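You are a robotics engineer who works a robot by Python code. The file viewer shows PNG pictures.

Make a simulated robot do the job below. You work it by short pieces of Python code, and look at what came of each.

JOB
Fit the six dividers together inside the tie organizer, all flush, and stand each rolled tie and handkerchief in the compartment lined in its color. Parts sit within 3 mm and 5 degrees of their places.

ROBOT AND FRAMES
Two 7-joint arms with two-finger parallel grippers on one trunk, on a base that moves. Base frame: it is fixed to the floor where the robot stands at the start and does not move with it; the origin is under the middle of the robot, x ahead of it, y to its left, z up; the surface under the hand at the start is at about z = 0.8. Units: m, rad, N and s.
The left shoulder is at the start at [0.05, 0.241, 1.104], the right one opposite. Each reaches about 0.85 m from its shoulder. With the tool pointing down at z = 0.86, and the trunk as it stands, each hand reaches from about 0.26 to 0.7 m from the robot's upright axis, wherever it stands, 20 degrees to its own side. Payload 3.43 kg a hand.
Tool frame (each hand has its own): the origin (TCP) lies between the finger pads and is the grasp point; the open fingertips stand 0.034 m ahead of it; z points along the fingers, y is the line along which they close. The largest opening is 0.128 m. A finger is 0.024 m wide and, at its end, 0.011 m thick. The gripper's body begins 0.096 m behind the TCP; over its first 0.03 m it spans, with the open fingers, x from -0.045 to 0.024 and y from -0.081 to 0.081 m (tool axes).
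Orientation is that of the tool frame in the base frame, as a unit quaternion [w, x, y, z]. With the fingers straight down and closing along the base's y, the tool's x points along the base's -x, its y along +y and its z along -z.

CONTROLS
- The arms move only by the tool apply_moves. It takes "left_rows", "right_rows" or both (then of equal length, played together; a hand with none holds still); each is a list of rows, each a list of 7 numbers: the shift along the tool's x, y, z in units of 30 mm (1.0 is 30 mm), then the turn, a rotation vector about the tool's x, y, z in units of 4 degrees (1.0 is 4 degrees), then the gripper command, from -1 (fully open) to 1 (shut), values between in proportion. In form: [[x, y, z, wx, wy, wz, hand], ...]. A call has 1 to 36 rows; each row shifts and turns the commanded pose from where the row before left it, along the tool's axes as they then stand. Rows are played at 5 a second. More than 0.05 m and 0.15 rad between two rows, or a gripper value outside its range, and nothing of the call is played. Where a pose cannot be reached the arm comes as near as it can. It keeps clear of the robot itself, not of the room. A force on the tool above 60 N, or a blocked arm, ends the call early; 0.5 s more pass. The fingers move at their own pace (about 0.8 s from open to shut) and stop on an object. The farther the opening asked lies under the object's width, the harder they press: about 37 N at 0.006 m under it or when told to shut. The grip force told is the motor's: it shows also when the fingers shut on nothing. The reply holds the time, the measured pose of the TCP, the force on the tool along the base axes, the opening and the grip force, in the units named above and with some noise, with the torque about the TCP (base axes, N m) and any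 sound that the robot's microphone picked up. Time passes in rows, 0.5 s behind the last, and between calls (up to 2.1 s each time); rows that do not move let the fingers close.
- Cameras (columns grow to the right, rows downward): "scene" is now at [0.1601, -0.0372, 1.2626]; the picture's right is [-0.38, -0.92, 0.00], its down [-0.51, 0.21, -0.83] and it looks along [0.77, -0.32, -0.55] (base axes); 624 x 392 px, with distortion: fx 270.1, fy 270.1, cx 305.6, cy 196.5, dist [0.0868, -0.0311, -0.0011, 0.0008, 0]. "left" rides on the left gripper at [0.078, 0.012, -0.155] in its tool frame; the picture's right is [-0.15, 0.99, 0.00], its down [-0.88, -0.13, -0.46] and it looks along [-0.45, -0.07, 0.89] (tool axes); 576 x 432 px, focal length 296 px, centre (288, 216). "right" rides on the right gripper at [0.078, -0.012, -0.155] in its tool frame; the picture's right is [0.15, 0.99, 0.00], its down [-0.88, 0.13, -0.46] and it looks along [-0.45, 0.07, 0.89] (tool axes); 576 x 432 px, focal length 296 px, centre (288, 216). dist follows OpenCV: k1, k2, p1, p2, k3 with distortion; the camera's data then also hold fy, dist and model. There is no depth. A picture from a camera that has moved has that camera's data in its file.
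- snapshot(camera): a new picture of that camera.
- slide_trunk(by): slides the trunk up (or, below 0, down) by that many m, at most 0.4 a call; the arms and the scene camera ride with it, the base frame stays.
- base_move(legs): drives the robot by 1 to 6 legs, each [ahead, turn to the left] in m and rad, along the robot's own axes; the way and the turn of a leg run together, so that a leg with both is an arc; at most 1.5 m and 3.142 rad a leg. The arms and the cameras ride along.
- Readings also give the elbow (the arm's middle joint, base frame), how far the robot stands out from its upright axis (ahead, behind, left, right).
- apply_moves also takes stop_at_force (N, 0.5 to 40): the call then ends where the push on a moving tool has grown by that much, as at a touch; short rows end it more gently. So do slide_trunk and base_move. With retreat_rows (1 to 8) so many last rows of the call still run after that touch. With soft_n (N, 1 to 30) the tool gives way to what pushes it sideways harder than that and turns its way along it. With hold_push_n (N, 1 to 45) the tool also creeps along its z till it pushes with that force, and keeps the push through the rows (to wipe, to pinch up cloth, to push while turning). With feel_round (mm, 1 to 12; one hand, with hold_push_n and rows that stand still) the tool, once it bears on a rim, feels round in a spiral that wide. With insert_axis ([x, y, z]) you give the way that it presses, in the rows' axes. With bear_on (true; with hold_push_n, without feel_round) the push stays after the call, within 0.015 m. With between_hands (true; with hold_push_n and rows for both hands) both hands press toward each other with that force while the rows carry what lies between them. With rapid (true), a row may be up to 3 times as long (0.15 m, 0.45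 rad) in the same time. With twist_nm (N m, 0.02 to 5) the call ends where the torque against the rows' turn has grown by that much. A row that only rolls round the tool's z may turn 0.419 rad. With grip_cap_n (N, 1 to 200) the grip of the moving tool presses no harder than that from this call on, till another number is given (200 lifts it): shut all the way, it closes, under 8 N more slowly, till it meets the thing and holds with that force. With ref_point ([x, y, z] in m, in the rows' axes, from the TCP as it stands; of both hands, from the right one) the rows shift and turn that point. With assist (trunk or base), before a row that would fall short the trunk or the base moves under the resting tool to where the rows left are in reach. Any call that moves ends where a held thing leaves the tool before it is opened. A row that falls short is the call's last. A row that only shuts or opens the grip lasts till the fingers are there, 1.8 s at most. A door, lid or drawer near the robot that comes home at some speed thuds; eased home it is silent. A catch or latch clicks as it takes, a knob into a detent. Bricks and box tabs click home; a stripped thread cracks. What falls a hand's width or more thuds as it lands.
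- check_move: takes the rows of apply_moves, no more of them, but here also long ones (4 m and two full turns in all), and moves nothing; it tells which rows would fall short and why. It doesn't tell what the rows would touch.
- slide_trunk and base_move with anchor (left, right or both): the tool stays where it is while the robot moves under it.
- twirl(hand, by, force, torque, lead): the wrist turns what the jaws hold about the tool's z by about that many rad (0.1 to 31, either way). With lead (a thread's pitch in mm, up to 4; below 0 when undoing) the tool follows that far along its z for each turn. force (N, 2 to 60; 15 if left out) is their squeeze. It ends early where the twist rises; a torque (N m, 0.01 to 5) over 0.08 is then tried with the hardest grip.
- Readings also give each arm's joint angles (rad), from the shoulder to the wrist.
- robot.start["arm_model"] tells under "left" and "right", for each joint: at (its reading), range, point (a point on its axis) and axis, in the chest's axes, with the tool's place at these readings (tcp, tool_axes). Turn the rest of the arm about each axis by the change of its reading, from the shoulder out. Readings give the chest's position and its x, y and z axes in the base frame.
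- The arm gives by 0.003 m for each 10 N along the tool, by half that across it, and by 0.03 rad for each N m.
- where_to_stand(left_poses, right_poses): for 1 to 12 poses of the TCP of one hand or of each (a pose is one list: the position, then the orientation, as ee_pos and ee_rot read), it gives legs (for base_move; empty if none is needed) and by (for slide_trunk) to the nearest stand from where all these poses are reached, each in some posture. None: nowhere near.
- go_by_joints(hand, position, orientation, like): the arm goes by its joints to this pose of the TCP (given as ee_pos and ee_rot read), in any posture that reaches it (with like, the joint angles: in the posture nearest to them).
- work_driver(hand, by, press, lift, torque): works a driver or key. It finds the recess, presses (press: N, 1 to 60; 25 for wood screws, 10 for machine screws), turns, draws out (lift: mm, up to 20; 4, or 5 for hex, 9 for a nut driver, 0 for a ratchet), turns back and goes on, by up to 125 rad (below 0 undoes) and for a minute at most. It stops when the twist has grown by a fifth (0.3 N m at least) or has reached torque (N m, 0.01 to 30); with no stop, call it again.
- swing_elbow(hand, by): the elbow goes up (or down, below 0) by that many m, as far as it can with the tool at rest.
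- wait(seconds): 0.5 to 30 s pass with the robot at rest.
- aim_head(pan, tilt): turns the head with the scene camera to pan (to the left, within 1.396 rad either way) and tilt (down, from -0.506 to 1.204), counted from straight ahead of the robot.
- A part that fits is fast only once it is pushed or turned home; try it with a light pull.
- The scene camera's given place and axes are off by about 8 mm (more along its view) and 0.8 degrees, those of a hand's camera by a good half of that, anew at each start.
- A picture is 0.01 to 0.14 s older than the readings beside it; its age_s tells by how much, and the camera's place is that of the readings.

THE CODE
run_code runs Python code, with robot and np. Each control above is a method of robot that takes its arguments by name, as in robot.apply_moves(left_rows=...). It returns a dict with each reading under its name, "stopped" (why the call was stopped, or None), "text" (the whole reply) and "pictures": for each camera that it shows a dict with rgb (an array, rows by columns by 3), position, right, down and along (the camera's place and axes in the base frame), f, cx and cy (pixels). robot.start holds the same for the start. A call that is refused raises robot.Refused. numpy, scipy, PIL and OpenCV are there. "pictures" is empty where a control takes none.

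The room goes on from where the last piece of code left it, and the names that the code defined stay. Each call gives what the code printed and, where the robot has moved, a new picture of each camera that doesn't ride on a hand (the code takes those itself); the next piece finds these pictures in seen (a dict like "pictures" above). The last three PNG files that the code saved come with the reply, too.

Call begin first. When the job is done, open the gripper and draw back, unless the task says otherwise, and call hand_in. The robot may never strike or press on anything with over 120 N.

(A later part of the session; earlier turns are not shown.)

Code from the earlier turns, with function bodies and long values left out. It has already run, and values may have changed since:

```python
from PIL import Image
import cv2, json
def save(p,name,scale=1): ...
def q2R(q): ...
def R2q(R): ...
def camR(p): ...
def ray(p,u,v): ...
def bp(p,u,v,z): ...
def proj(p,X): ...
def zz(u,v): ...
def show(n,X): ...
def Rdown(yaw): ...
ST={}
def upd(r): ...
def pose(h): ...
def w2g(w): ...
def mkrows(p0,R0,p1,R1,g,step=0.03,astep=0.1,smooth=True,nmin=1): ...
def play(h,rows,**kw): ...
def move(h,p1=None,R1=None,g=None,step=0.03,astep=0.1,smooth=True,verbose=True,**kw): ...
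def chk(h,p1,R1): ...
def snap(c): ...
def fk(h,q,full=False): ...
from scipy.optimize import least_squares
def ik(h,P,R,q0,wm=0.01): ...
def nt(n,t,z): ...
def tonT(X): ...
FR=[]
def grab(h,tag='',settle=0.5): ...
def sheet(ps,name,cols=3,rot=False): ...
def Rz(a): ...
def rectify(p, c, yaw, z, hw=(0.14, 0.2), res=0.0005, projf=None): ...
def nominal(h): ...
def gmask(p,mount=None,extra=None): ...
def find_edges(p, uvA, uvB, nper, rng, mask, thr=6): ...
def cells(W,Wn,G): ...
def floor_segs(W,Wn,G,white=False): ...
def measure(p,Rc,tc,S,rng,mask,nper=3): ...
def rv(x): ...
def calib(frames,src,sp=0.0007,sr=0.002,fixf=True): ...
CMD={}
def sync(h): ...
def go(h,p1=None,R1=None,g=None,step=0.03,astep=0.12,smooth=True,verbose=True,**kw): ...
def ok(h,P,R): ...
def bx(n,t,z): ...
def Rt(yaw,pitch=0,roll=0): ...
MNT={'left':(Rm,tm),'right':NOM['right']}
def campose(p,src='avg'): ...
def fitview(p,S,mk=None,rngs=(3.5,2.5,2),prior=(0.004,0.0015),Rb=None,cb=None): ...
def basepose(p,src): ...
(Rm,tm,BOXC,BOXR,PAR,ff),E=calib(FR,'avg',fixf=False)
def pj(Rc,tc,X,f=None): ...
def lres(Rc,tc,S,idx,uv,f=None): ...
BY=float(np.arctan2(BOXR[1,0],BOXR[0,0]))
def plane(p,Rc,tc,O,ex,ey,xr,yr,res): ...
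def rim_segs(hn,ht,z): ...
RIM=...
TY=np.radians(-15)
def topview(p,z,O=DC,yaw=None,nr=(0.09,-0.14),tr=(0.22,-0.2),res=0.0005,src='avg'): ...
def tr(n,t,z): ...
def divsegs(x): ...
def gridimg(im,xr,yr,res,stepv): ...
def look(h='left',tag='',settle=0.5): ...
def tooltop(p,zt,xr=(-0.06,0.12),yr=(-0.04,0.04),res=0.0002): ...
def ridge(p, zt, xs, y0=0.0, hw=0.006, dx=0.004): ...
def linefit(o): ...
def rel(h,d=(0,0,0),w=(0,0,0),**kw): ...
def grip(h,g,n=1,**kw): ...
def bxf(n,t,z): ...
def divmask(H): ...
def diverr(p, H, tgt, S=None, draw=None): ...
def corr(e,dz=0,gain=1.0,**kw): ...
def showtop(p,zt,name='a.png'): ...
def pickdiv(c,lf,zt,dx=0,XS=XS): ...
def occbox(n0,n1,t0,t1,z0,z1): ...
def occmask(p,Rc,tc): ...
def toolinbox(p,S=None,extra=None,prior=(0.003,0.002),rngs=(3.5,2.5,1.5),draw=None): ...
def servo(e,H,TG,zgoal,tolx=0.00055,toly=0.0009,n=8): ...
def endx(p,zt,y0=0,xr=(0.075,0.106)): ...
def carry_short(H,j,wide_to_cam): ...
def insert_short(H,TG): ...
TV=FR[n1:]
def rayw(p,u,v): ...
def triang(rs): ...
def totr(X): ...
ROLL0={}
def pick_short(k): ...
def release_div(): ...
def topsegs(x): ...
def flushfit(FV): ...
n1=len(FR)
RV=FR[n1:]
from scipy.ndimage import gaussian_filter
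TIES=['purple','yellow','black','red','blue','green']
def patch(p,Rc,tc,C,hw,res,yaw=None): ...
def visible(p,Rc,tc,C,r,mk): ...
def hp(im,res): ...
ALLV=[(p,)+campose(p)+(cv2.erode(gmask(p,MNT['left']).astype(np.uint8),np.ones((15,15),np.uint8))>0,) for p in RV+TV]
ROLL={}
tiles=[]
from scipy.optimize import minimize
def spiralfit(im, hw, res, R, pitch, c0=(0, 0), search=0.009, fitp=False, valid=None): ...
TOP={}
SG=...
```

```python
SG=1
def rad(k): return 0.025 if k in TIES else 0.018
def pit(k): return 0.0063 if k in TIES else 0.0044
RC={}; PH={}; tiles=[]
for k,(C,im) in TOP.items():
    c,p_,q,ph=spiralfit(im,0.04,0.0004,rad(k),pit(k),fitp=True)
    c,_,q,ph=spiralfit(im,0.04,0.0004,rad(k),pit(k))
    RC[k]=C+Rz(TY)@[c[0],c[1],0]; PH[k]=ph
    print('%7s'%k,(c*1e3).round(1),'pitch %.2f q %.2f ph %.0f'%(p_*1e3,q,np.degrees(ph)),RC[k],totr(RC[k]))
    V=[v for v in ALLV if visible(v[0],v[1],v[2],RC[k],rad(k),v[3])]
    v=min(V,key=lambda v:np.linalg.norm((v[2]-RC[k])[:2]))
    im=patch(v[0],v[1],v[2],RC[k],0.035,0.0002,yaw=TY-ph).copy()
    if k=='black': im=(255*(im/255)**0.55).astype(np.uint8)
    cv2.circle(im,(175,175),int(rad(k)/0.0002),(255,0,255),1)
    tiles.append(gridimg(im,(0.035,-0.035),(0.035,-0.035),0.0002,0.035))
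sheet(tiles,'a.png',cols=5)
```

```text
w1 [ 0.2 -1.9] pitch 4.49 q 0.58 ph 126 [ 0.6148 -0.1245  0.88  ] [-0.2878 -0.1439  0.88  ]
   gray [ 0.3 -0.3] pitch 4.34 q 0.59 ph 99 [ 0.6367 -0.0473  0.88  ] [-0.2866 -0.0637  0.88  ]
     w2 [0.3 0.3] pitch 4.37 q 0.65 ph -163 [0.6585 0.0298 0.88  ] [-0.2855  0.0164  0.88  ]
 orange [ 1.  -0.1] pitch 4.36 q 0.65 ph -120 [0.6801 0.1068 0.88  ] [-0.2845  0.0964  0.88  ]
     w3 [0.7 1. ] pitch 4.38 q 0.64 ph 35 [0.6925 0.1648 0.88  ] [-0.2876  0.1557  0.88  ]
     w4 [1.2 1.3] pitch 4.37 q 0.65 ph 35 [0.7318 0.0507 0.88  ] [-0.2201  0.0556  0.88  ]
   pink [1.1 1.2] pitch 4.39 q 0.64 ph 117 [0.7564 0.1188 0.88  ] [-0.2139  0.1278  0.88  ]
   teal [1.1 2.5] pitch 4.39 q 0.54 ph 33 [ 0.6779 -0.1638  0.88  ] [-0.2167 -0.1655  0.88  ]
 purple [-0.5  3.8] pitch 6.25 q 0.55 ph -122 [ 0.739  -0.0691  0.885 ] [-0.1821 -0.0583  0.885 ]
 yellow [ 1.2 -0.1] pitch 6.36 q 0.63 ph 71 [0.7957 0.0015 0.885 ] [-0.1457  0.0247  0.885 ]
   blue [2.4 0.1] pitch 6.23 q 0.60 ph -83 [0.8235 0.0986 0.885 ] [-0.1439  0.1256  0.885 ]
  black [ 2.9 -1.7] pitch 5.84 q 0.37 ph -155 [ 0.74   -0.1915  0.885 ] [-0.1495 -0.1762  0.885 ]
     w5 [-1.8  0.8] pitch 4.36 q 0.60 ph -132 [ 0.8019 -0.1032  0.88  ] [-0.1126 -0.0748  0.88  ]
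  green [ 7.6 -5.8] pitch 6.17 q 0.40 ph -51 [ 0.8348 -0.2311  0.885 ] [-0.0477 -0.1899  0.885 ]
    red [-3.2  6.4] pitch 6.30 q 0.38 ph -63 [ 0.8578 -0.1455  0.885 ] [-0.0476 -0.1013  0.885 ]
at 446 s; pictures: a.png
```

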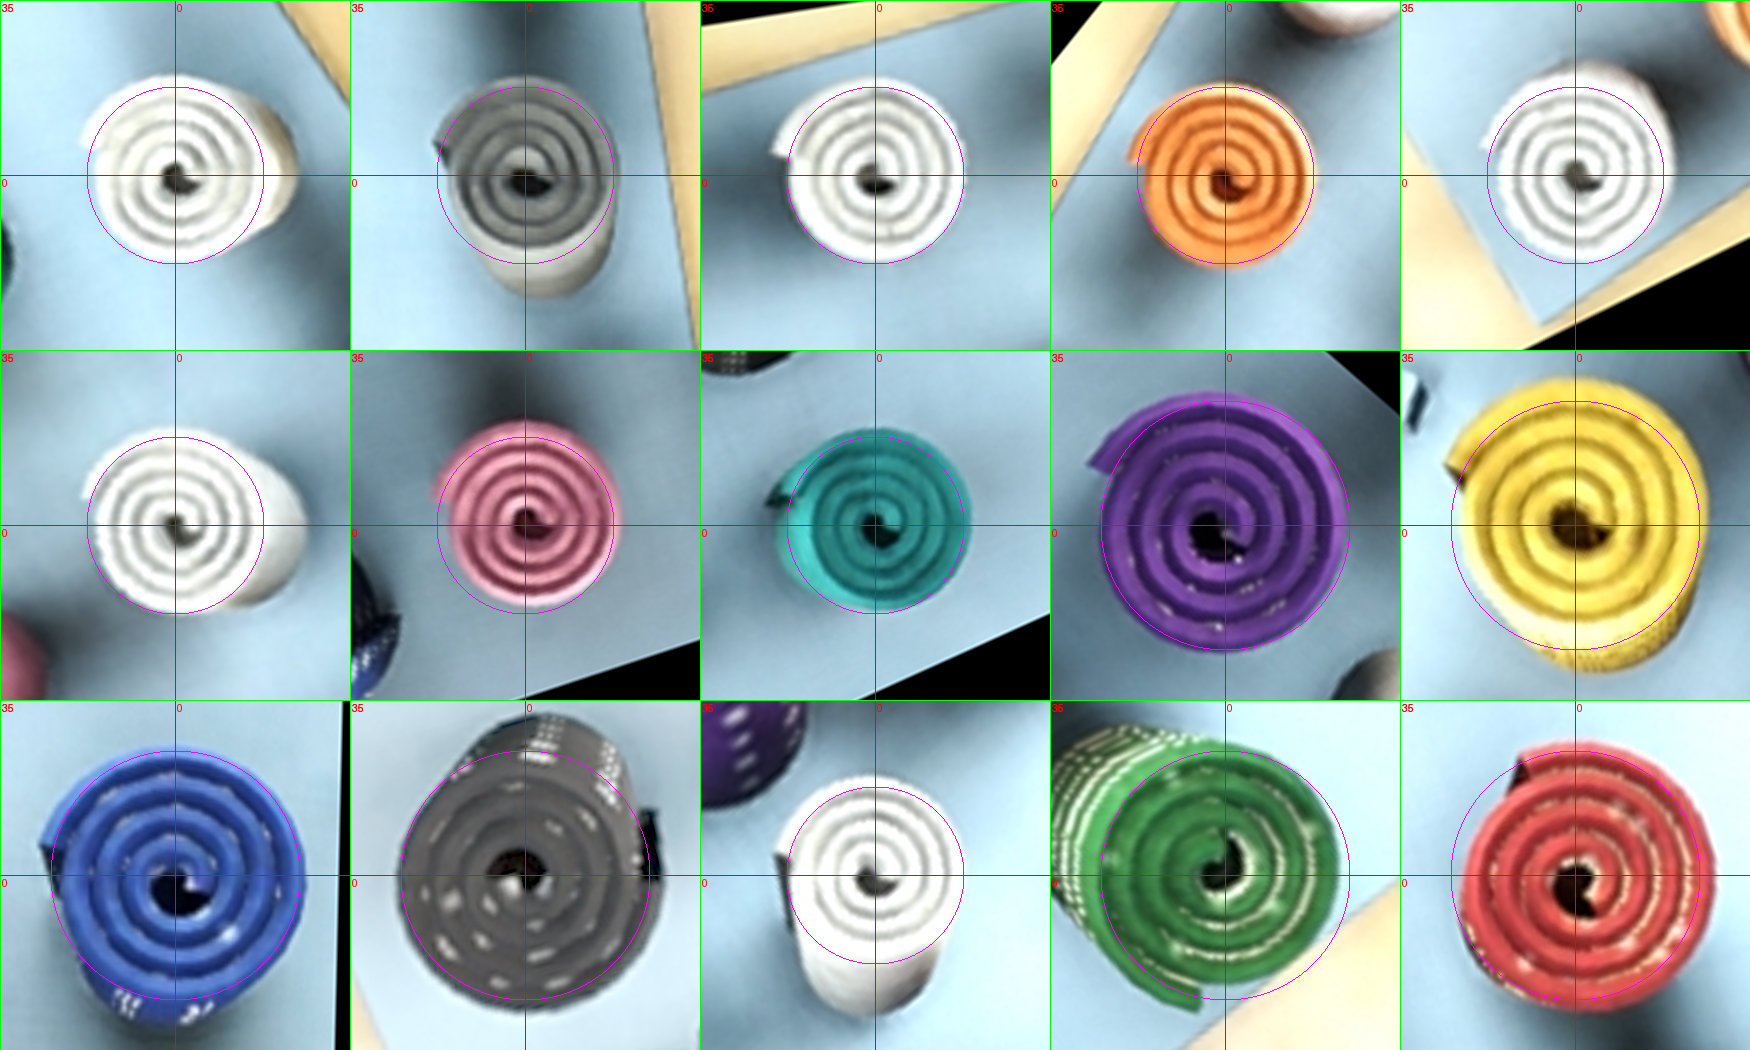

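```python
cs,rs=cells(*PAR)
CT=[(a+b)/2 for a,b in cs]; CN=[(a+b)/2 for a,b in rs]
CELL=dict(purple=(0,0),yellow=(0,1),black=(0,2),teal=(0,3),gray=(0,4),red=(1,0),blue=(1,1),green=(1,2),pink=(1,3),orange=(1,4),w1=(2,4),w2=(2,3),w4=(2,2),w5=(2,1),w3=(2,0))
ONTRAY=set(RC); PLACED={}
def clearance(C,yaw,w,others):
    R=Rdown(yaw)[:2,:2]; best=1
    for X,r in others:
        q=R.T@(X[:2]-C[:2]); dx=max(abs(q[0])-0.012,0); ay=abs(q[1]); dy=max(w/2-ay,ay-w/2-0.011,0)
        best=min(best,np.hypot(dx,dy)-r)
    return best
def inhand(p,k,zt,search=0.005,c0=(0,0)):
    Rm,tm=MNT['left']; hw=0.036; res=0.0004
    # top view with a = tool x, b = -tool y (right-handed seen from above)
    im=plane(p,Rm,tm,[0,0,zt],[0,-1,0],[1,0,0],(hw,-hw+1e-9),(hw,-hw+1e-9),res)
    c,_,q,ph=spiralfit(im,hw,res,rad(k),pit(k),c0=c0,search=search)
    big=plane(p,Rm,tm,[0,0,zt],[0,-1,0],[1,0,0],(0.045,-0.045+1e-9),(0.045,-0.045+1e-9),0.0002).copy()
    if k=='black': big=(255*(big/255)**0.6).astype(np.uint8)
    ctr=(int(round((0.045-c[1])/0.0002)),int(round((0.045-c[0])/0.0002)))
    cv2.circle(big,ctr,int(rad(k)/0.0002),(255,0,255),1); cv2.drawMarker(big,ctr,(0,255,0),cv2.MARKER_CROSS,14); cv2.drawMarker(big,(225,225),(255,0,0),cv2.MARKER_TILTED_CROSS,10)
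    TILES.append(big)
    print('  roll in tool mm',(np.array([c[0],-c[1]])*1e3).round(1),'q %.2f'%q,'zt %.1f'%(zt*1e3))
    return np.array([c[0],-c[1]]),q
def zoff(k): return 0.011 if k in TIES else 0.015
ZC=0.995
def pick_roll(k,pref=BY-np.pi/4):
    C=RC[k]; w=2*rad(k)+0.018
    others=[(RC[o],rad(o)+0.003) for o in ONTRAY if o!=k]
    cand=[(min(clearance(C,pref+np.radians(d),w,others),0.014)-abs(d)*0.00003,d) for d in range(-80,91,5)]
    yaw=pref+np.radians(max(cand)[1]); R=Rdown(yaw)
    print(k,'yaw',np.degrees(yaw).round(0),'clearance mm',round(clearance(C,yaw,w,others)*1e3,1))
    assert ok('left',np.r_[C[:2],0.97],R)
    go('left',np.r_[C[:2],0.97],R,g=w2g(w),step=0.035,verbose=False); look()
    go('left',C+[0,0,0.046],R,step=0.02,verbose=False)
    p=look(); zt=CMD['left'][0][2]-C[2]
    exp=(CMD['left'][1].T@(C-CMD['left'][0]))[:2]
    c,q=inhand(p,k,zt,0.004,(exp[0],-exp[1])); print('  expected',(exp*1e3).round(1))
    assert np.linalg.norm(c-exp)<0.004
    c=(c+exp)/2 if q<0.45 else c
    r=rel('left',(c[0],c[1],zt-zoff(k)),step=0.005,stop_at_force=4,verbose=False); assert not r['stopped']
    p=look(); zt=CMD['left'][0][2]-C[2]; c,q=inhand(p,k,zt,0.003)
    if np.abs(c).max()>0.0015 and q>0.4:
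        rel('left',(c[0]*0.7,c[1]*0.7,0),verbose=False); p=look(); zt=CMD['left'][0][2]-C[2]; c,q=inhand(p,k,zt,0.003)
    grip('left',1.0,2,grip_cap_n=15)
    p=look(); zt=CMD['left'][0][2]-C[2]; c,q=inhand(p,k,zt,0.003)
    P,R=CMD['left']; go('left',[P[0],P[1],ZC],Rdown(yaw),step=0.018,verbose=False)
    p=look(); c,q=inhand(p,k,zt,0.003); print('  w',ST['left_grip_width'],ST['left_grip_force'])
    ONTRAY.discard(k)
    return dict(k=k,c=c,zt=zt,h=C[2]-0.8095)
TILES=[]
go('left',tr(-0.24,0.0,1.0),Rdown(TY-np.radians(100)),verbose=False)
HR=pick_roll('w1'); sheet(TILES,'a.png',cols=4)
```

```text
w1 yaw -71.0 clearance mm 25.8
  roll in tool mm [-2.5 -1.6] q 0.53 zt 46.3
  expected [-1.1 -1.5]
  roll in tool mm [ 0.4 -0.9] q 0.53 zt 14.2
grip w 0.0371 F 13.6 [0.4, 1.0, 0.2] [-0.01, 0.0, -0.03]
  roll in tool mm [-0.1  0.4] q 0.40 zt 14.3
  roll in tool mm [-0.4  0.3] q 0.41 zt 14.3
  w 0.0371 13.7
at 461 s; pictures: scene, a.png
```

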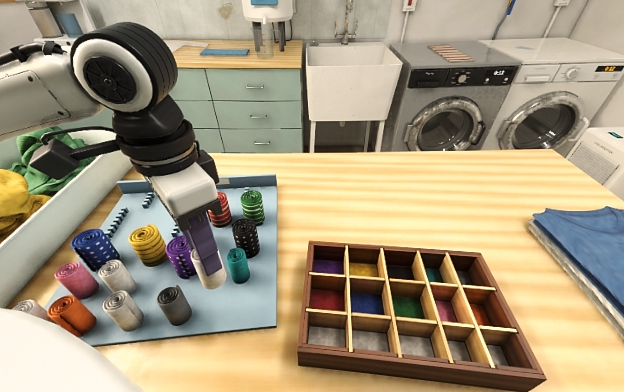

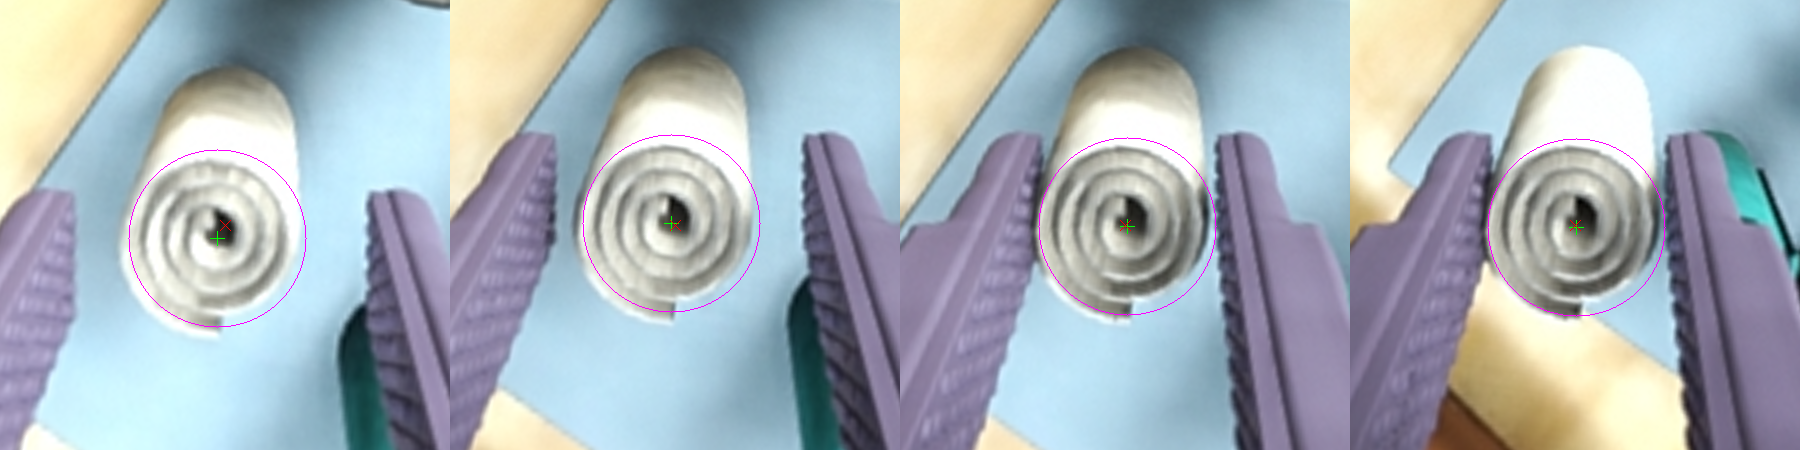

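```python
SBOX=np.concatenate([rim_segs(*RIM),topsegs(np.r_[0.0055,[0,0,0.0475,0.0475]*2,[0.0003,0.0003,0.0475,0.0475]*4])])
OCC=[]
def cyl(c,r,z0,z1):
    a=np.linspace(0,2*np.pi,16,endpoint=False); return np.array([[c[0]+r*np.cos(t),c[1]+r*np.sin(t),z] for t in a for z in(z0,z1)])
def rollerr(p,HR,draw=None):
    k=HR['k']; i,j=CELL[k]
    P,R=toolinbox(p,SBOX,cyl(HR['c'],rad(k)+0.003,HR['zt'],HR['zt']+HR['h']),draw=draw,prior=(0.002,0.0012),rngs=(3,2,1.5))
    B=P+R@[HR['c'][0],HR['c'][1],HR['zt']+HR['h']]; e=B-[CN[i],CT[j],0]
    print('  foot err n,t,z mm',(e*1e3).round(1),'tilt %.2f'%np.degrees(np.arccos(-R[2,2])))
    return e
def wmove(d,**kw):
    P,R=CMD['left']; return go('left',P+BOXR@np.array(d,float),R,verbose=False,**kw)
def lower_roll(HR,draw=None):
    k=HR['k']; i,j=CELL[k]; T=bxf(CN[i],CT[j],0); wo=2*rad(k)+0.011
    others=[(X,rad(o)+0.003) for o,X in PLACED.items()]
    P,R=CMD['left']; y0=np.arctan2(-R[1,0],-R[0,0])
    cand=[(min(clearance(T,BY+np.radians(d),wo,others),0.012)-abs(d+45)*0.00002,d) for d in range(-140,31,5)]
    yaw=BY+np.radians(max(cand)[1]); R=Rdown(yaw); print('place',k,'yaw',max(cand)[1],'clearance mm',round(clearance(T,yaw,wo,others)*1e3,1))
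    Pt=T-R@[HR['c'][0],HR['c'][1],HR['zt']+HR['h']]
    assert ok('left',[Pt[0],Pt[1],ZC],R)
    go('left',[Pt[0],Pt[1],ZC],R,step=0.028,verbose=False); look()
    go('left',Pt+[0,0,0.056],R,step=0.012,verbose=False)
    p=look(); c,q=inhand(p,k,HR['zt'],0.003)
    if q>0.33 and np.linalg.norm(c-HR['c'])<0.002: HR['c']=np.array([(c[0]+HR['c'][0])/2,0.25*(c[1]+HR['c'][1])])
    e=rollerr(p,HR,draw)
    r=wmove([-e[0],-e[1],0.008-e[2]],step=0.005,stop_at_force=4); assert not r['stopped']
    p=look(); e=rollerr(p,HR)
    for it in range(3):
        if np.hypot(e[0],e[1])<0.0009: break
        wmove([-e[0]*0.6,-e[1]*0.6,0]); p=look(); e=rollerr(p,HR)
    r=wmove([0,0,-e[2]-0.004],step=0.001,smooth=False,stop_at_force=2.5)
    p=look(); e=rollerr(p,HR); print('  F',ST['left_contact_force']); c,q=inhand(p,k,HR['zt'],0.003)
    return e
def let_go(HR):
    k=HR['k']; i,j=CELL[k]; wo=2*rad(k)+0.011
    grip('left',w2g(wo),2)
    look(); wmove([0,0,0.036],step=0.008)
    PLACED[k]=bxf(CN[i],CT[j],0); OCC.append(cyl((CN[i],CT[j]),rad(k)+0.003,0.04,HR['h']))
    p=look(); P,R=toolinbox(p,SBOX,prior=(0.002,0.0012),rngs=(3,2,1.5)); zt=P[2]-HR['h']
    c,q=inhand(p,k,zt,0.004); X=P+R@[c[0],c[1],zt]; print('  placed',k,'off centre mm',((X[:2]-[CN[i],CT[j]])*1e3).round(1))
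    P,R=CMD['left']; go('left',[P[0],P[1],0.97],verbose=False)
TILES=[]
e=lower_roll(HR,'b.png'); sheet(TILES,'a.png',cols=2)
```

```text
place w1 yaw -45 clearance mm 1000.0
  roll in tool mm [-0.4  0.3] q 0.46 zt 14.3
  boxfit 78 80 0.22 d [ 0.05  0.17 -0.04] [ 0.4 -0.3  2.2]
  foot err n,t,z mm [ 2.1  1.6 55.2] tilt 0.30
  boxfit 61 65 0.23 d [0.07 0.18 0.  ] [-0.6 -0.   1.1]
  foot err n,t,z mm [-2.1 -0.9  9.2] tilt 0.31
  boxfit 62 66 0.23 d [0.08 0.17 0.04] [ 0.  -0.3  0.6]
  foot err n,t,z mm [-0.   0.4  8. ] tilt 0.30
STOPPED: stopped in row 10 (left hand): the force on the tool changed by as much as was asked; the commanded pose now lies on the row's line, as far along as the tool got
  boxfit 60 62 0.23 d [ 0.11  0.07 -0.02] [ 0.6 -0.5  0.7]
  foot err n,t,z mm [0.3 0.5 0.3] tilt 0.20
  F [0.2, -0.1, 0.7]
  roll in tool mm [-0.2  0.4] q 0.45 zt 14.3
at 474 s; pictures: scene, b.png, a.png
```

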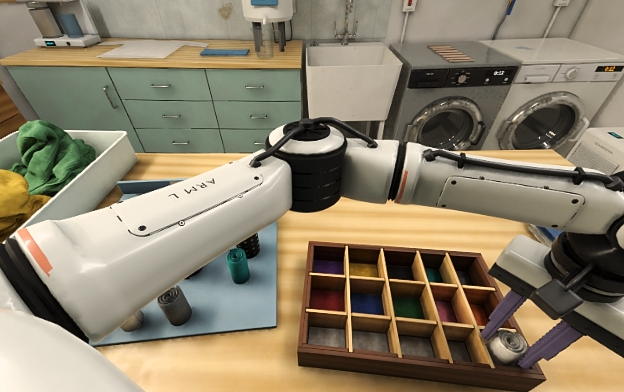

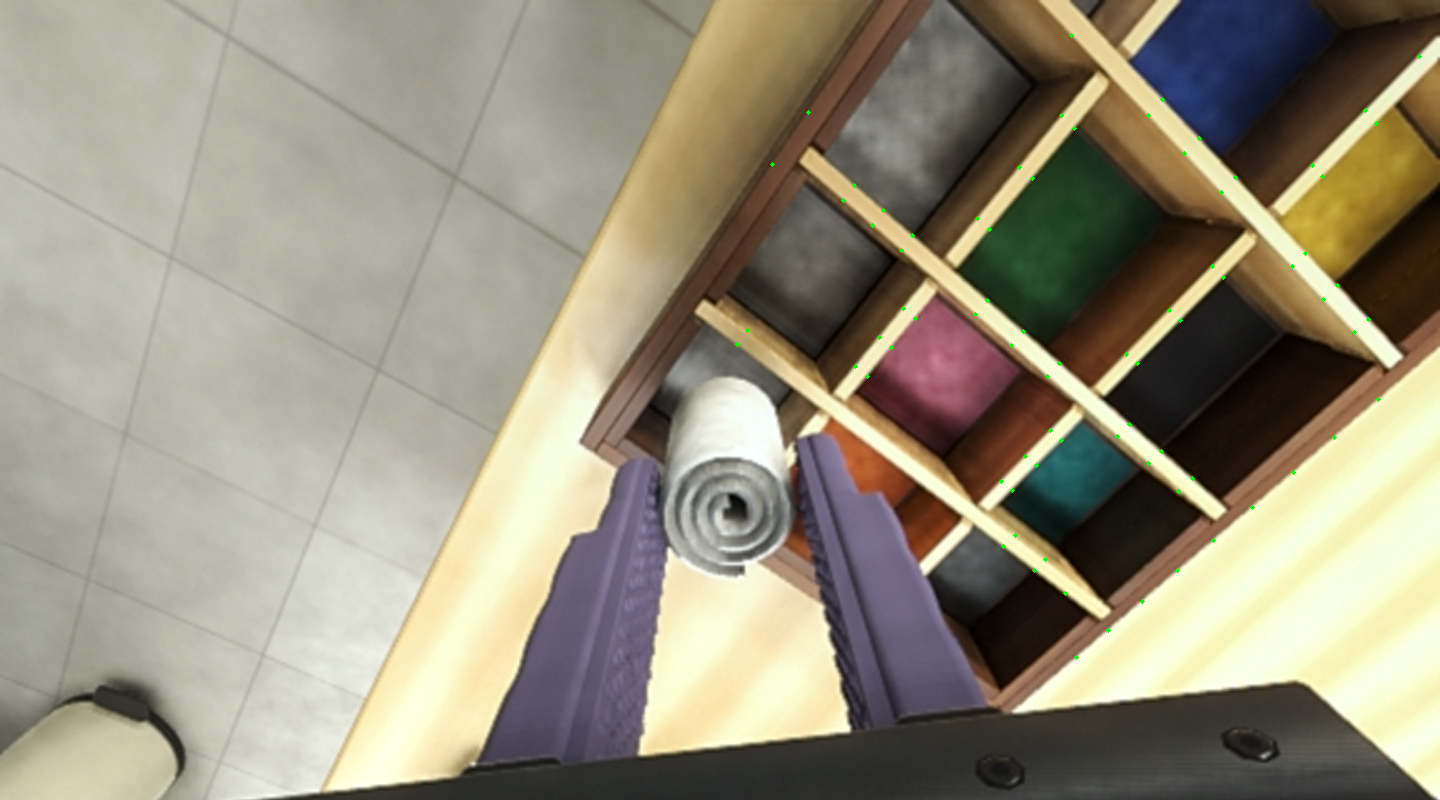

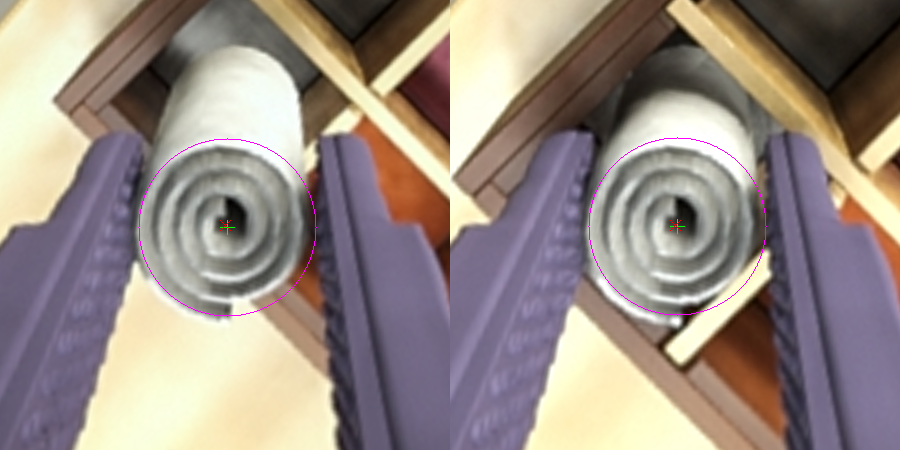

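```python
TILES=[]
let_go(HR)
def cycle(k):
    P,R=CMD['left']
    HR=pick_roll(k)
    e=lower_roll(HR)
    if abs(e[2])>0.003 or np.hypot(e[0],e[1])>0.002:
        print('HOLD: check before release'); return HR,False
    let_go(HR); return HR,True
HR,good=cycle('gray')
sheet(TILES,'a.png',cols=4)
```

```text
grip w 0.0473 F 0.2 [0.0, 0.7, 0.3] [-0.02, 0.0, 0.0]
  boxfit 77 81 0.25 d [ 0.06  0.05 -0.07] [0.2 0.  1. ]
  roll in tool mm [ 0.1 -0.6] q 0.53 zt 50.4
  placed w1 off centre mm [-0.   0.2]
gray yaw -71.0 clearance mm 33.1
  roll in tool mm [ 0.3 -2.3] q 0.56 zt 47.0
  expected [ 1.  -2.3]
  roll in tool mm [ 0.8 -0.5] q 0.55 zt 15.9
grip w 0.0373 F 14.2 [0.1, 0.4, -0.3] [0.01, 0.02, 0.02]
  roll in tool mm [0.4 0.7] q 0.45 zt 15.9
  roll in tool mm [0.4 0.7] q 0.45 zt 15.9
  w 0.0373 13.7
place gray yaw -45 clearance mm 81.2
  roll in tool mm [0.2 0.4] q 0.45 zt 15.9
  boxfit 67 69 0.14 d [0.03 0.   0.  ] [-0.  -0.5  1.2]
  foot err n,t,z mm [-0.4  1.2 57.7] tilt 0.29
  boxfit 50 51 0.17 d [ 0.07 -0.01  0.02] [ 0.1 -0.4 -0.2]
  foot err n,t,z mm [-1.4 -0.6  5.8] tilt 0.34
  boxfit 52 52 0.15 d [0.03 0.04 0.  ] [-0.4  0.4 -0.5]
  foot err n,t,z mm [ 0.4 -0.9  6. ] tilt 0.31
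  boxfit 54 54 0.15 d [ 0.03  0.03 -0.  ] [-1.1  0.1 -0.1]
  foot err n,t,z mm [ 0.5 -0.8  7. ] tilt 0.30
  boxfit 51 51 0.17 d [0.08 0.01 0.03] [-0.2  0.3  0.1]
  foot err n,t,z mm [-0.6  0.1  5.8] tilt 0.34
STOPPED: stopped in row 10 (left hand): the force on the tool changed by as much as was asked; the commanded pose now lies on the row's line, as far along as the tool got
  boxfit 52 52 0.18 d [ 0.06 -0.02  0.01] [-0.   0.1  0.1]
  foot err n,t,z mm [-0.7  0.  -0.4] tilt 0.34
  F [0.8, 1.0, 0.3]
  roll in tool mm [0.3 0.4] q 0.46 zt 15.9
grip w 0.0472 F 0.1 [0.9, 0.2, -0.2] [0.0, -0.03, 0.03]
  boxfit 62 62 0.13 d [ 0.04  0.03 -0.04] [-0.2 -0.6  1. ]
  roll in tool mm [ 1.6 -0.5] q 0.53 zt 50.5
  placed gray off centre mm [-1.2 -0. ]
at 513 s; pictures: scene, a.png
```

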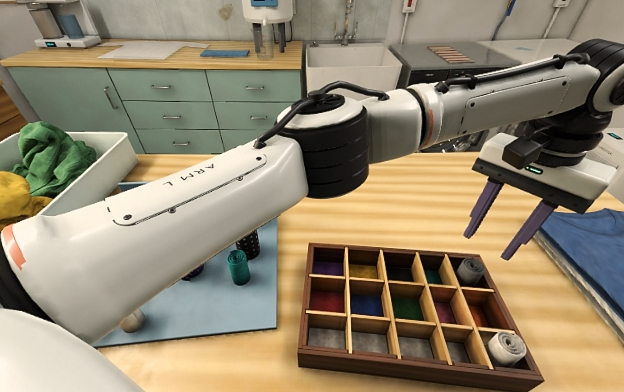

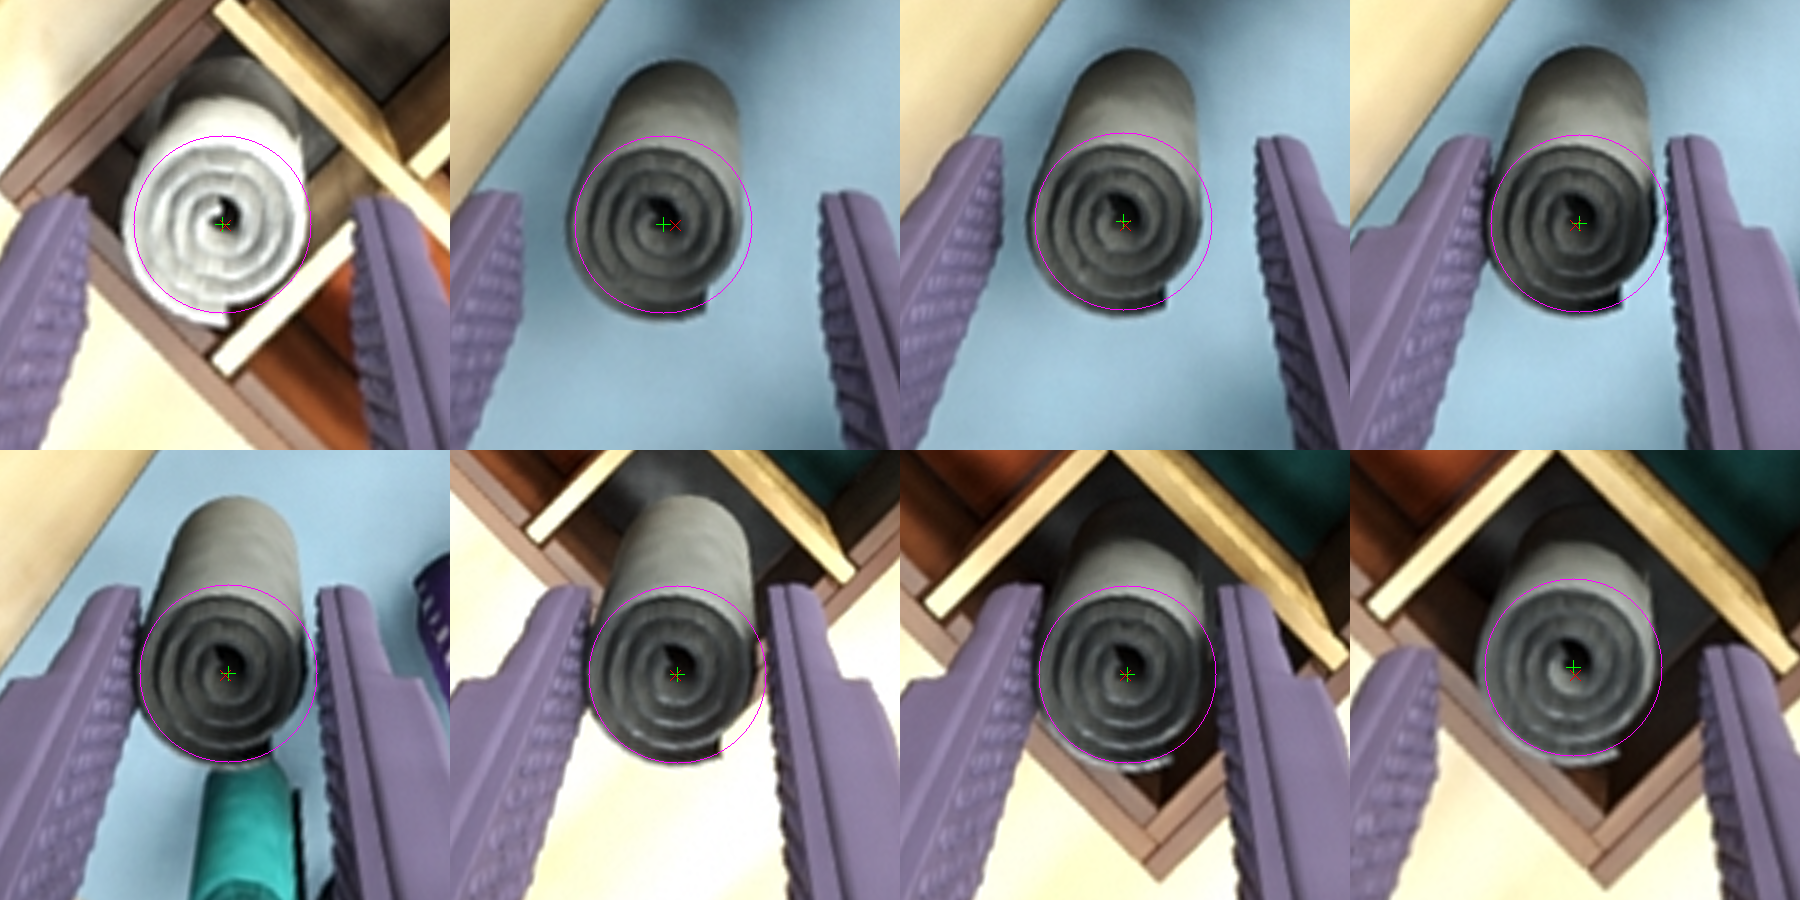

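```python
def run(ks):
    global TILES,HR
    TILES=[]
    try:
        for k in ks:
            HR,good=cycle(k)
            if not good: break
    finally:
        sheet([cv2.resize(t,(260,260),interpolation=cv2.INTER_AREA) for t in TILES],'a.png',cols=7)
run(['teal','w2','orange'])
```

```text
teal yaw -61.0 clearance mm 14.8
  roll in tool mm [ 1.5 -1.7] q 0.55 zt 47.6
  expected [ 2.2 -0.9]
  roll in tool mm [-0.6 -0.3] q 0.49 zt 12.1
grip w 0.0372 F 14.3 [-0.4, 0.3, 0.3] [0.0, -0.01, -0.03]
  roll in tool mm [1.7 0.3] q 0.42 zt 12.1
  roll in tool mm [1.7 0.4] q 0.43 zt 12.1
  w 0.0372 13.7
place teal yaw -55 clearance mm 12.0
STOPPED: stopped in row 8 (left hand): the held thing left the tool; the commanded pose is now the measured one
  roll in tool mm [ 6.8 -0.2] q 0.15 zt 12.1
  boxfit 85 85 0.19 d [-0.02  0.02 -0.03] [0.  0.3 0.2]
  foot err n,t,z mm [-0.2  0.2 57.7] tilt 0.11
  boxfit 81 81 0.21 d [ 0.01  0.11 -0.04] [0.8 0.2 1.1]
  foot err n,t,z mm [-0.2 -1.1  6.7] tilt 0.04
  boxfit 79 79 0.21 d [-0.    0.04 -0.02] [-0.4  1.3  0.5]
  foot err n,t,z mm [-0.3 -0.   6.7] tilt 0.05
  boxfit 81 81 0.22 d [ 0.02  0.04 -0.03] [-0.1 -0.3  0.7]
  foot err n,t,z mm [-0.5  0.3 -4.2] tilt 0.05
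  F [0.2, -0.2, 0.0]
  roll in tool mm [ 1.1 -1.7] q 0.09 zt 12.1
HOLD: check before release
at 540 s; pictures: scene, a.png
```

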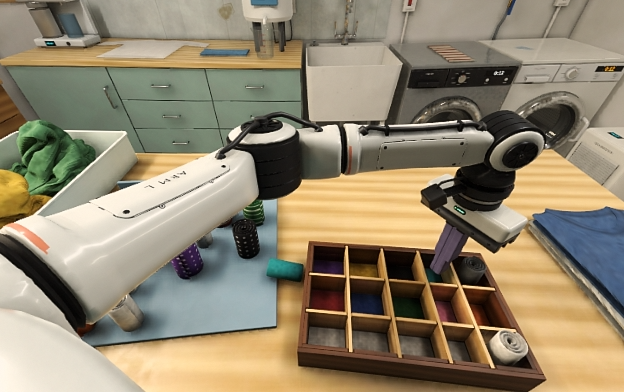

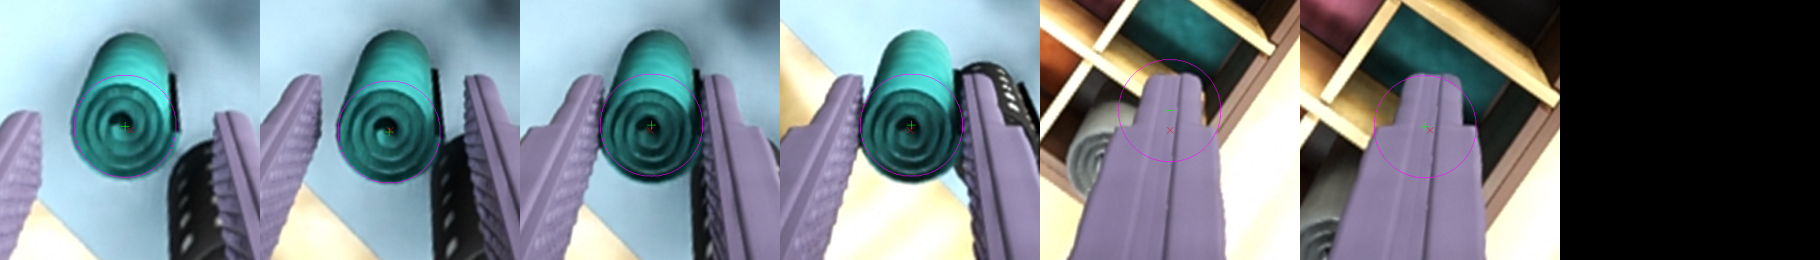

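```python
print(ST['left_grip_width'],ST['left_grip_force'])
look(); P,R=CMD['left']; go('left',[P[0],P[1],0.98],step=0.015)
S=snap('scene'); X=bp(S,285,269,0.825); print(X)
n1=len(FR)
for yw,pt,rl,n,t,z in [(0,0,0,0.03,0.0,0.96),(-90,0,0,0.0,0.02,0.96),(-180,0,0,-0.03,0,0.96),(90,0,0,0.0,-0.03,0.96)]:
    R=Rt(TY+np.radians(yw),pt,rl); P=np.r_[X[:2],0]+Rz(TY)@[n,t,z]
    if yw==90:
        go('left',P,Rdown(TY-np.pi/4),verbose=False)
    if not ok('left',P,R): continue
    go('left',P,R,verbose=False); p=look('left','fallen')
KV=FR[n1:]
sheet([cv2.resize(p['rgb'],None,fx=1.5,fy=1.5,interpolation=cv2.INTER_CUBIC) for p in KV],'a.png',cols=2)
```

```text
0.0001 28.6
left at [ 0.5305 -0.5242  0.9807] err mm [-0.4 -0.9  0.7] deg [ 0.02 -0.07  0.04] F [0.5, -0.1, 0.0] w 0.0001
[ 0.6475 -0.252   0.825 ]
NOT OK left hand would fall short: row 21 (row 21: joint 3, 7 at its end (1 is at the shoulder); short by 0.002 m and 0.07 rad; another posture of the arm reaches the last pose; with assist the robot looks for a place from which the rows are in reach)
at 558 s; pictures: scene, a.png
```

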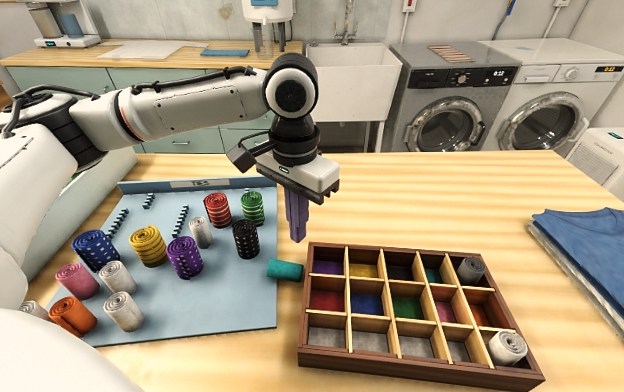

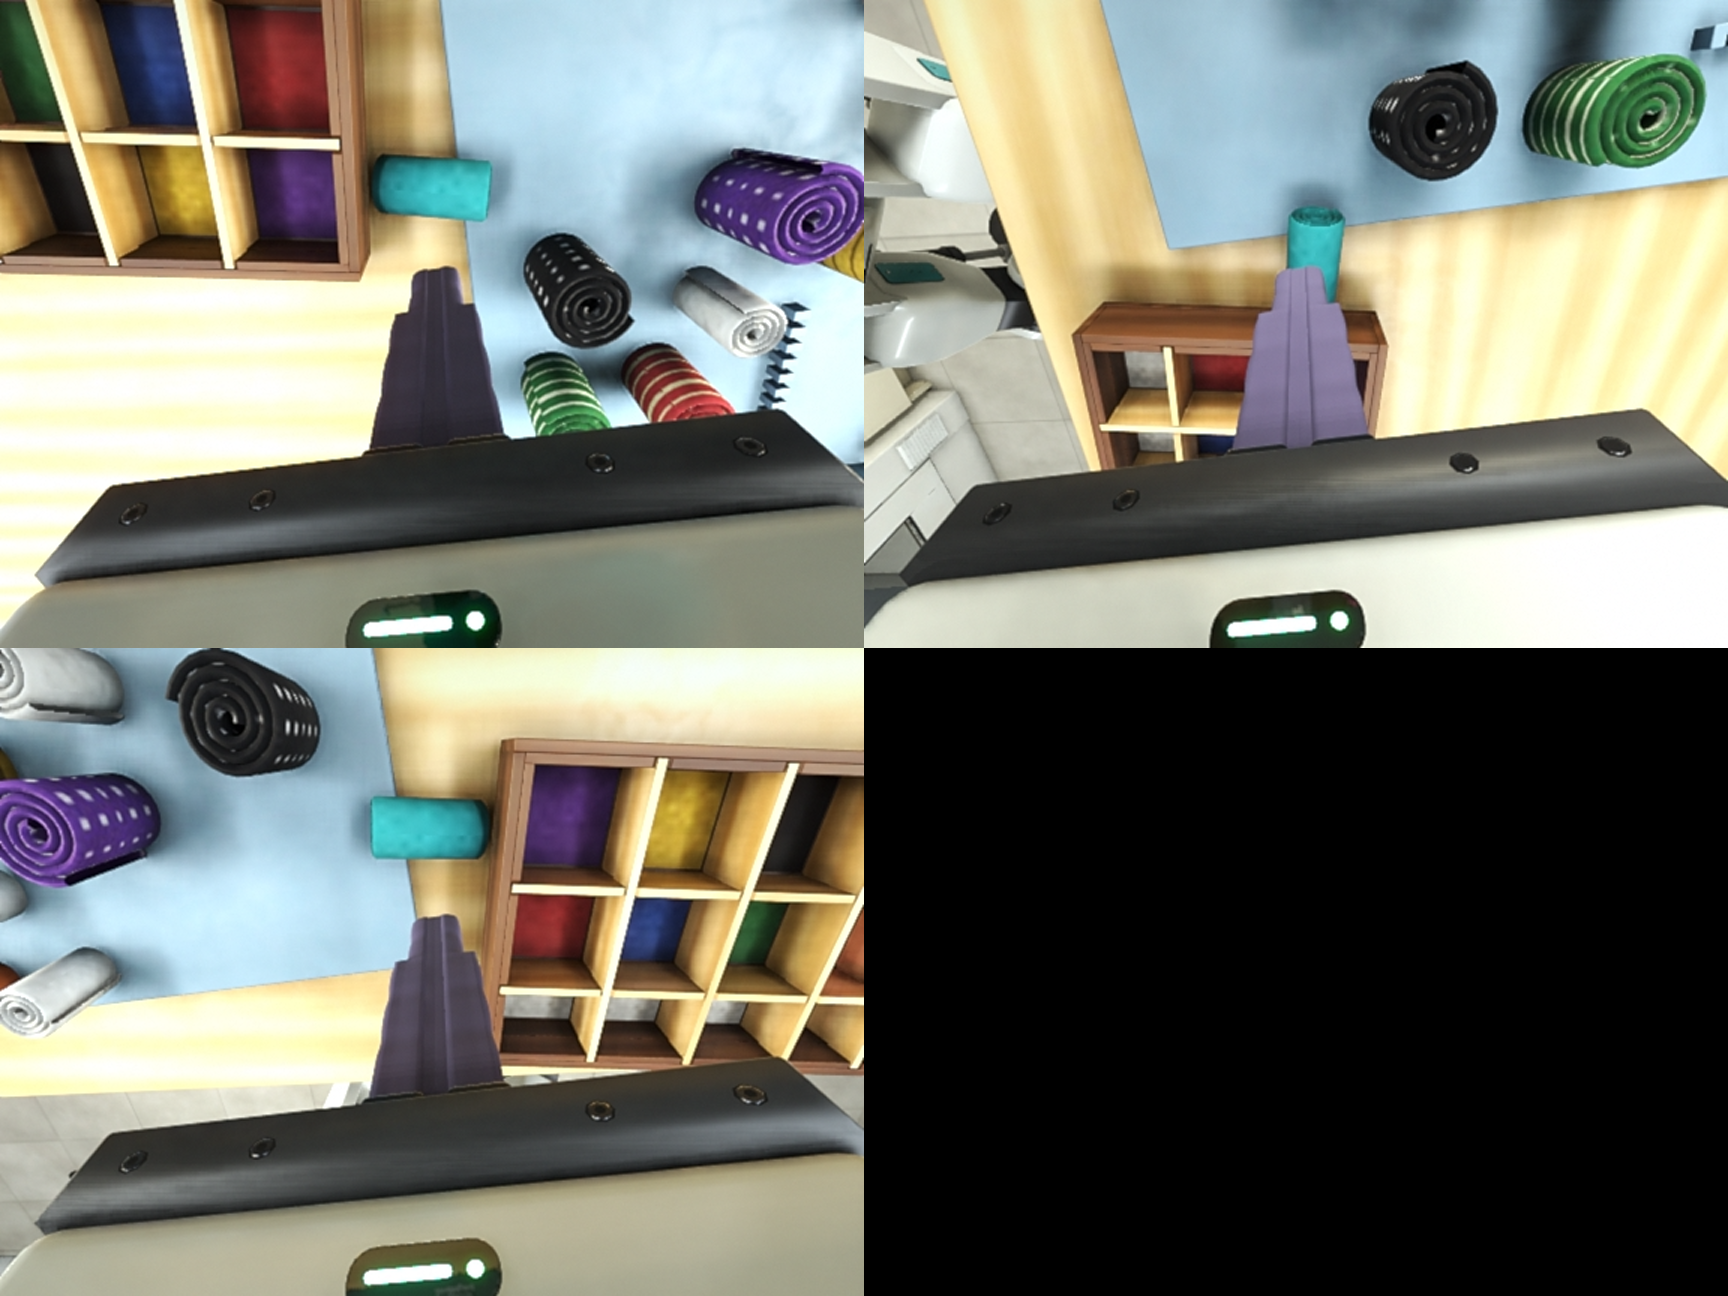

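```python
def tealmask(p):
    h=cv2.cvtColor(p['rgb'],cv2.COLOR_RGB2HSV).astype(int); im=p['rgb'].astype(int)
    m=((h[...,0]>78)&(h[...,0]<97)&(h[...,1]>95)).astype(np.uint8)
    m=cv2.morphologyEx(m,cv2.MORPH_CLOSE,np.ones((3,3),np.uint8))
    n,lab,st,ce=cv2.connectedComponentsWithStats(m); 
    Rc,tc=campose(p); u=pj(Rc,tc,X)[0]
    i=min([i for i in range(1,n) if st[i,4]>300],key=lambda i:np.linalg.norm(ce[i]-u)); return lab==i
def cylpts(x,r=0.0183,L=0.070):
    c=x[:3]; ax=np.array([np.cos(x[3])*np.cos(x[4]),np.sin(x[3])*np.cos(x[4]),np.sin(x[4])]); u=np.cross(ax,[0,0,1]); u/=np.linalg.norm(u); v=np.cross(ax,u)
    a=np.linspace(0,2*np.pi,48,endpoint=False)[:,None]; ring=r*(np.cos(a)*u+np.sin(a)*v)
    return np.concatenate([c+ax*L/2+ring,c-ax*L/2+ring]),ax
def fitlying(KV,x0):
    D=[]
    for p in KV:
        m=tealmask(p); cn=max(cv2.findContours(m.astype(np.uint8),cv2.RETR_EXTERNAL,cv2.CHAIN_APPROX_NONE)[0],key=len)[:,0]
        mk=gmask(p,MNT['left']); cn=cn[~mk[cn[:,1],cn[:,0]]]+0.5; D.append((campose(p),cn))
    def f(x):
        P,_=cylpts(x); out=[]
        for (Rc,tc),cn in D:
            hull=cv2.convexHull(pj(Rc,tc,P).astype(np.float32))
            out+=[cv2.pointPolygonTest(hull,(float(a),float(b)),True)-0.4 for a,b in cn]
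        return np.array(out)
    s=least_squares(f,x0,diff_step=None,jac='3-point',x_scale=[.001]*3+[.03,.03],loss='soft_l1',method='trf',**{}) if False else None
    s=minimize(lambda y:np.sum(np.sqrt(1+f(x0+y*[.001,.001,.001,.02,.02])**2)),np.zeros(5),method='Powell')
    x=x0+s.x*[.001,.001,.001,.02,.02]; print('rms',np.std(f(x))); return x
xl=fitlying(KV,np.r_[X[:2],0.826,TY+np.pi/2,0.1]); P_,AX=cylpts(xl)
print(xl[:3],np.degrees(xl[3:]),AX,'in box',BOXR.T@(xl[:3]-BOXC),'low end',BOXR.T@(xl[:3]-AX*0.035-BOXC))
p=KV[1]; Rc,tc=campose(p); u=np.cross([0,0,1],AX); u/=np.linalg.norm(u); v=np.cross(AX,u)
# view of the end facing the tray: up=v, left=-u when seen from outside
im=plane(p,Rc,tc,xl[:3]+AX*0.035,np.cross(AX,v),v,(0.03,-0.03+1e-9),(0.03,-0.03+1e-9),0.0004)
for SG in(1,-1): print(SG,spiralfit(im,0.03,0.0004,0.018,0.0044,search=0.004))
SG=1
Image.fromarray(im).resize((600,600),Image.LANCZOS).save('a.png')
print(KV[0]['tp'], toolinbox(KV[2],SBOX)[0])
```

```text
rms 0.6940726187950974
[ 0.6508 -0.2523  0.826 ] [63.6303 13.9361] [0.4311 0.8696 0.2408] in box [0.0546 0.2164 0.0139] low end [0.0542 0.1824 0.0054]
1 (array([-0.0035, -0.0026]), 0.0044, np.float64(0.324122900154275), np.float64(2.7676423880237393))
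-1 (array([-0.0016, -0.0027]), 0.0044, np.float64(0.26667129959570207), np.float64(-0.6015495285553554))
  boxfit 95 95 0.16 d [-0.07  0.11 -0.05] [ 0.8 -0.7 -0.8]
[ 0.6783 -0.2647  0.959 ] [0.0208 0.2083 0.1484]
at 558 s; pictures: a.png
```

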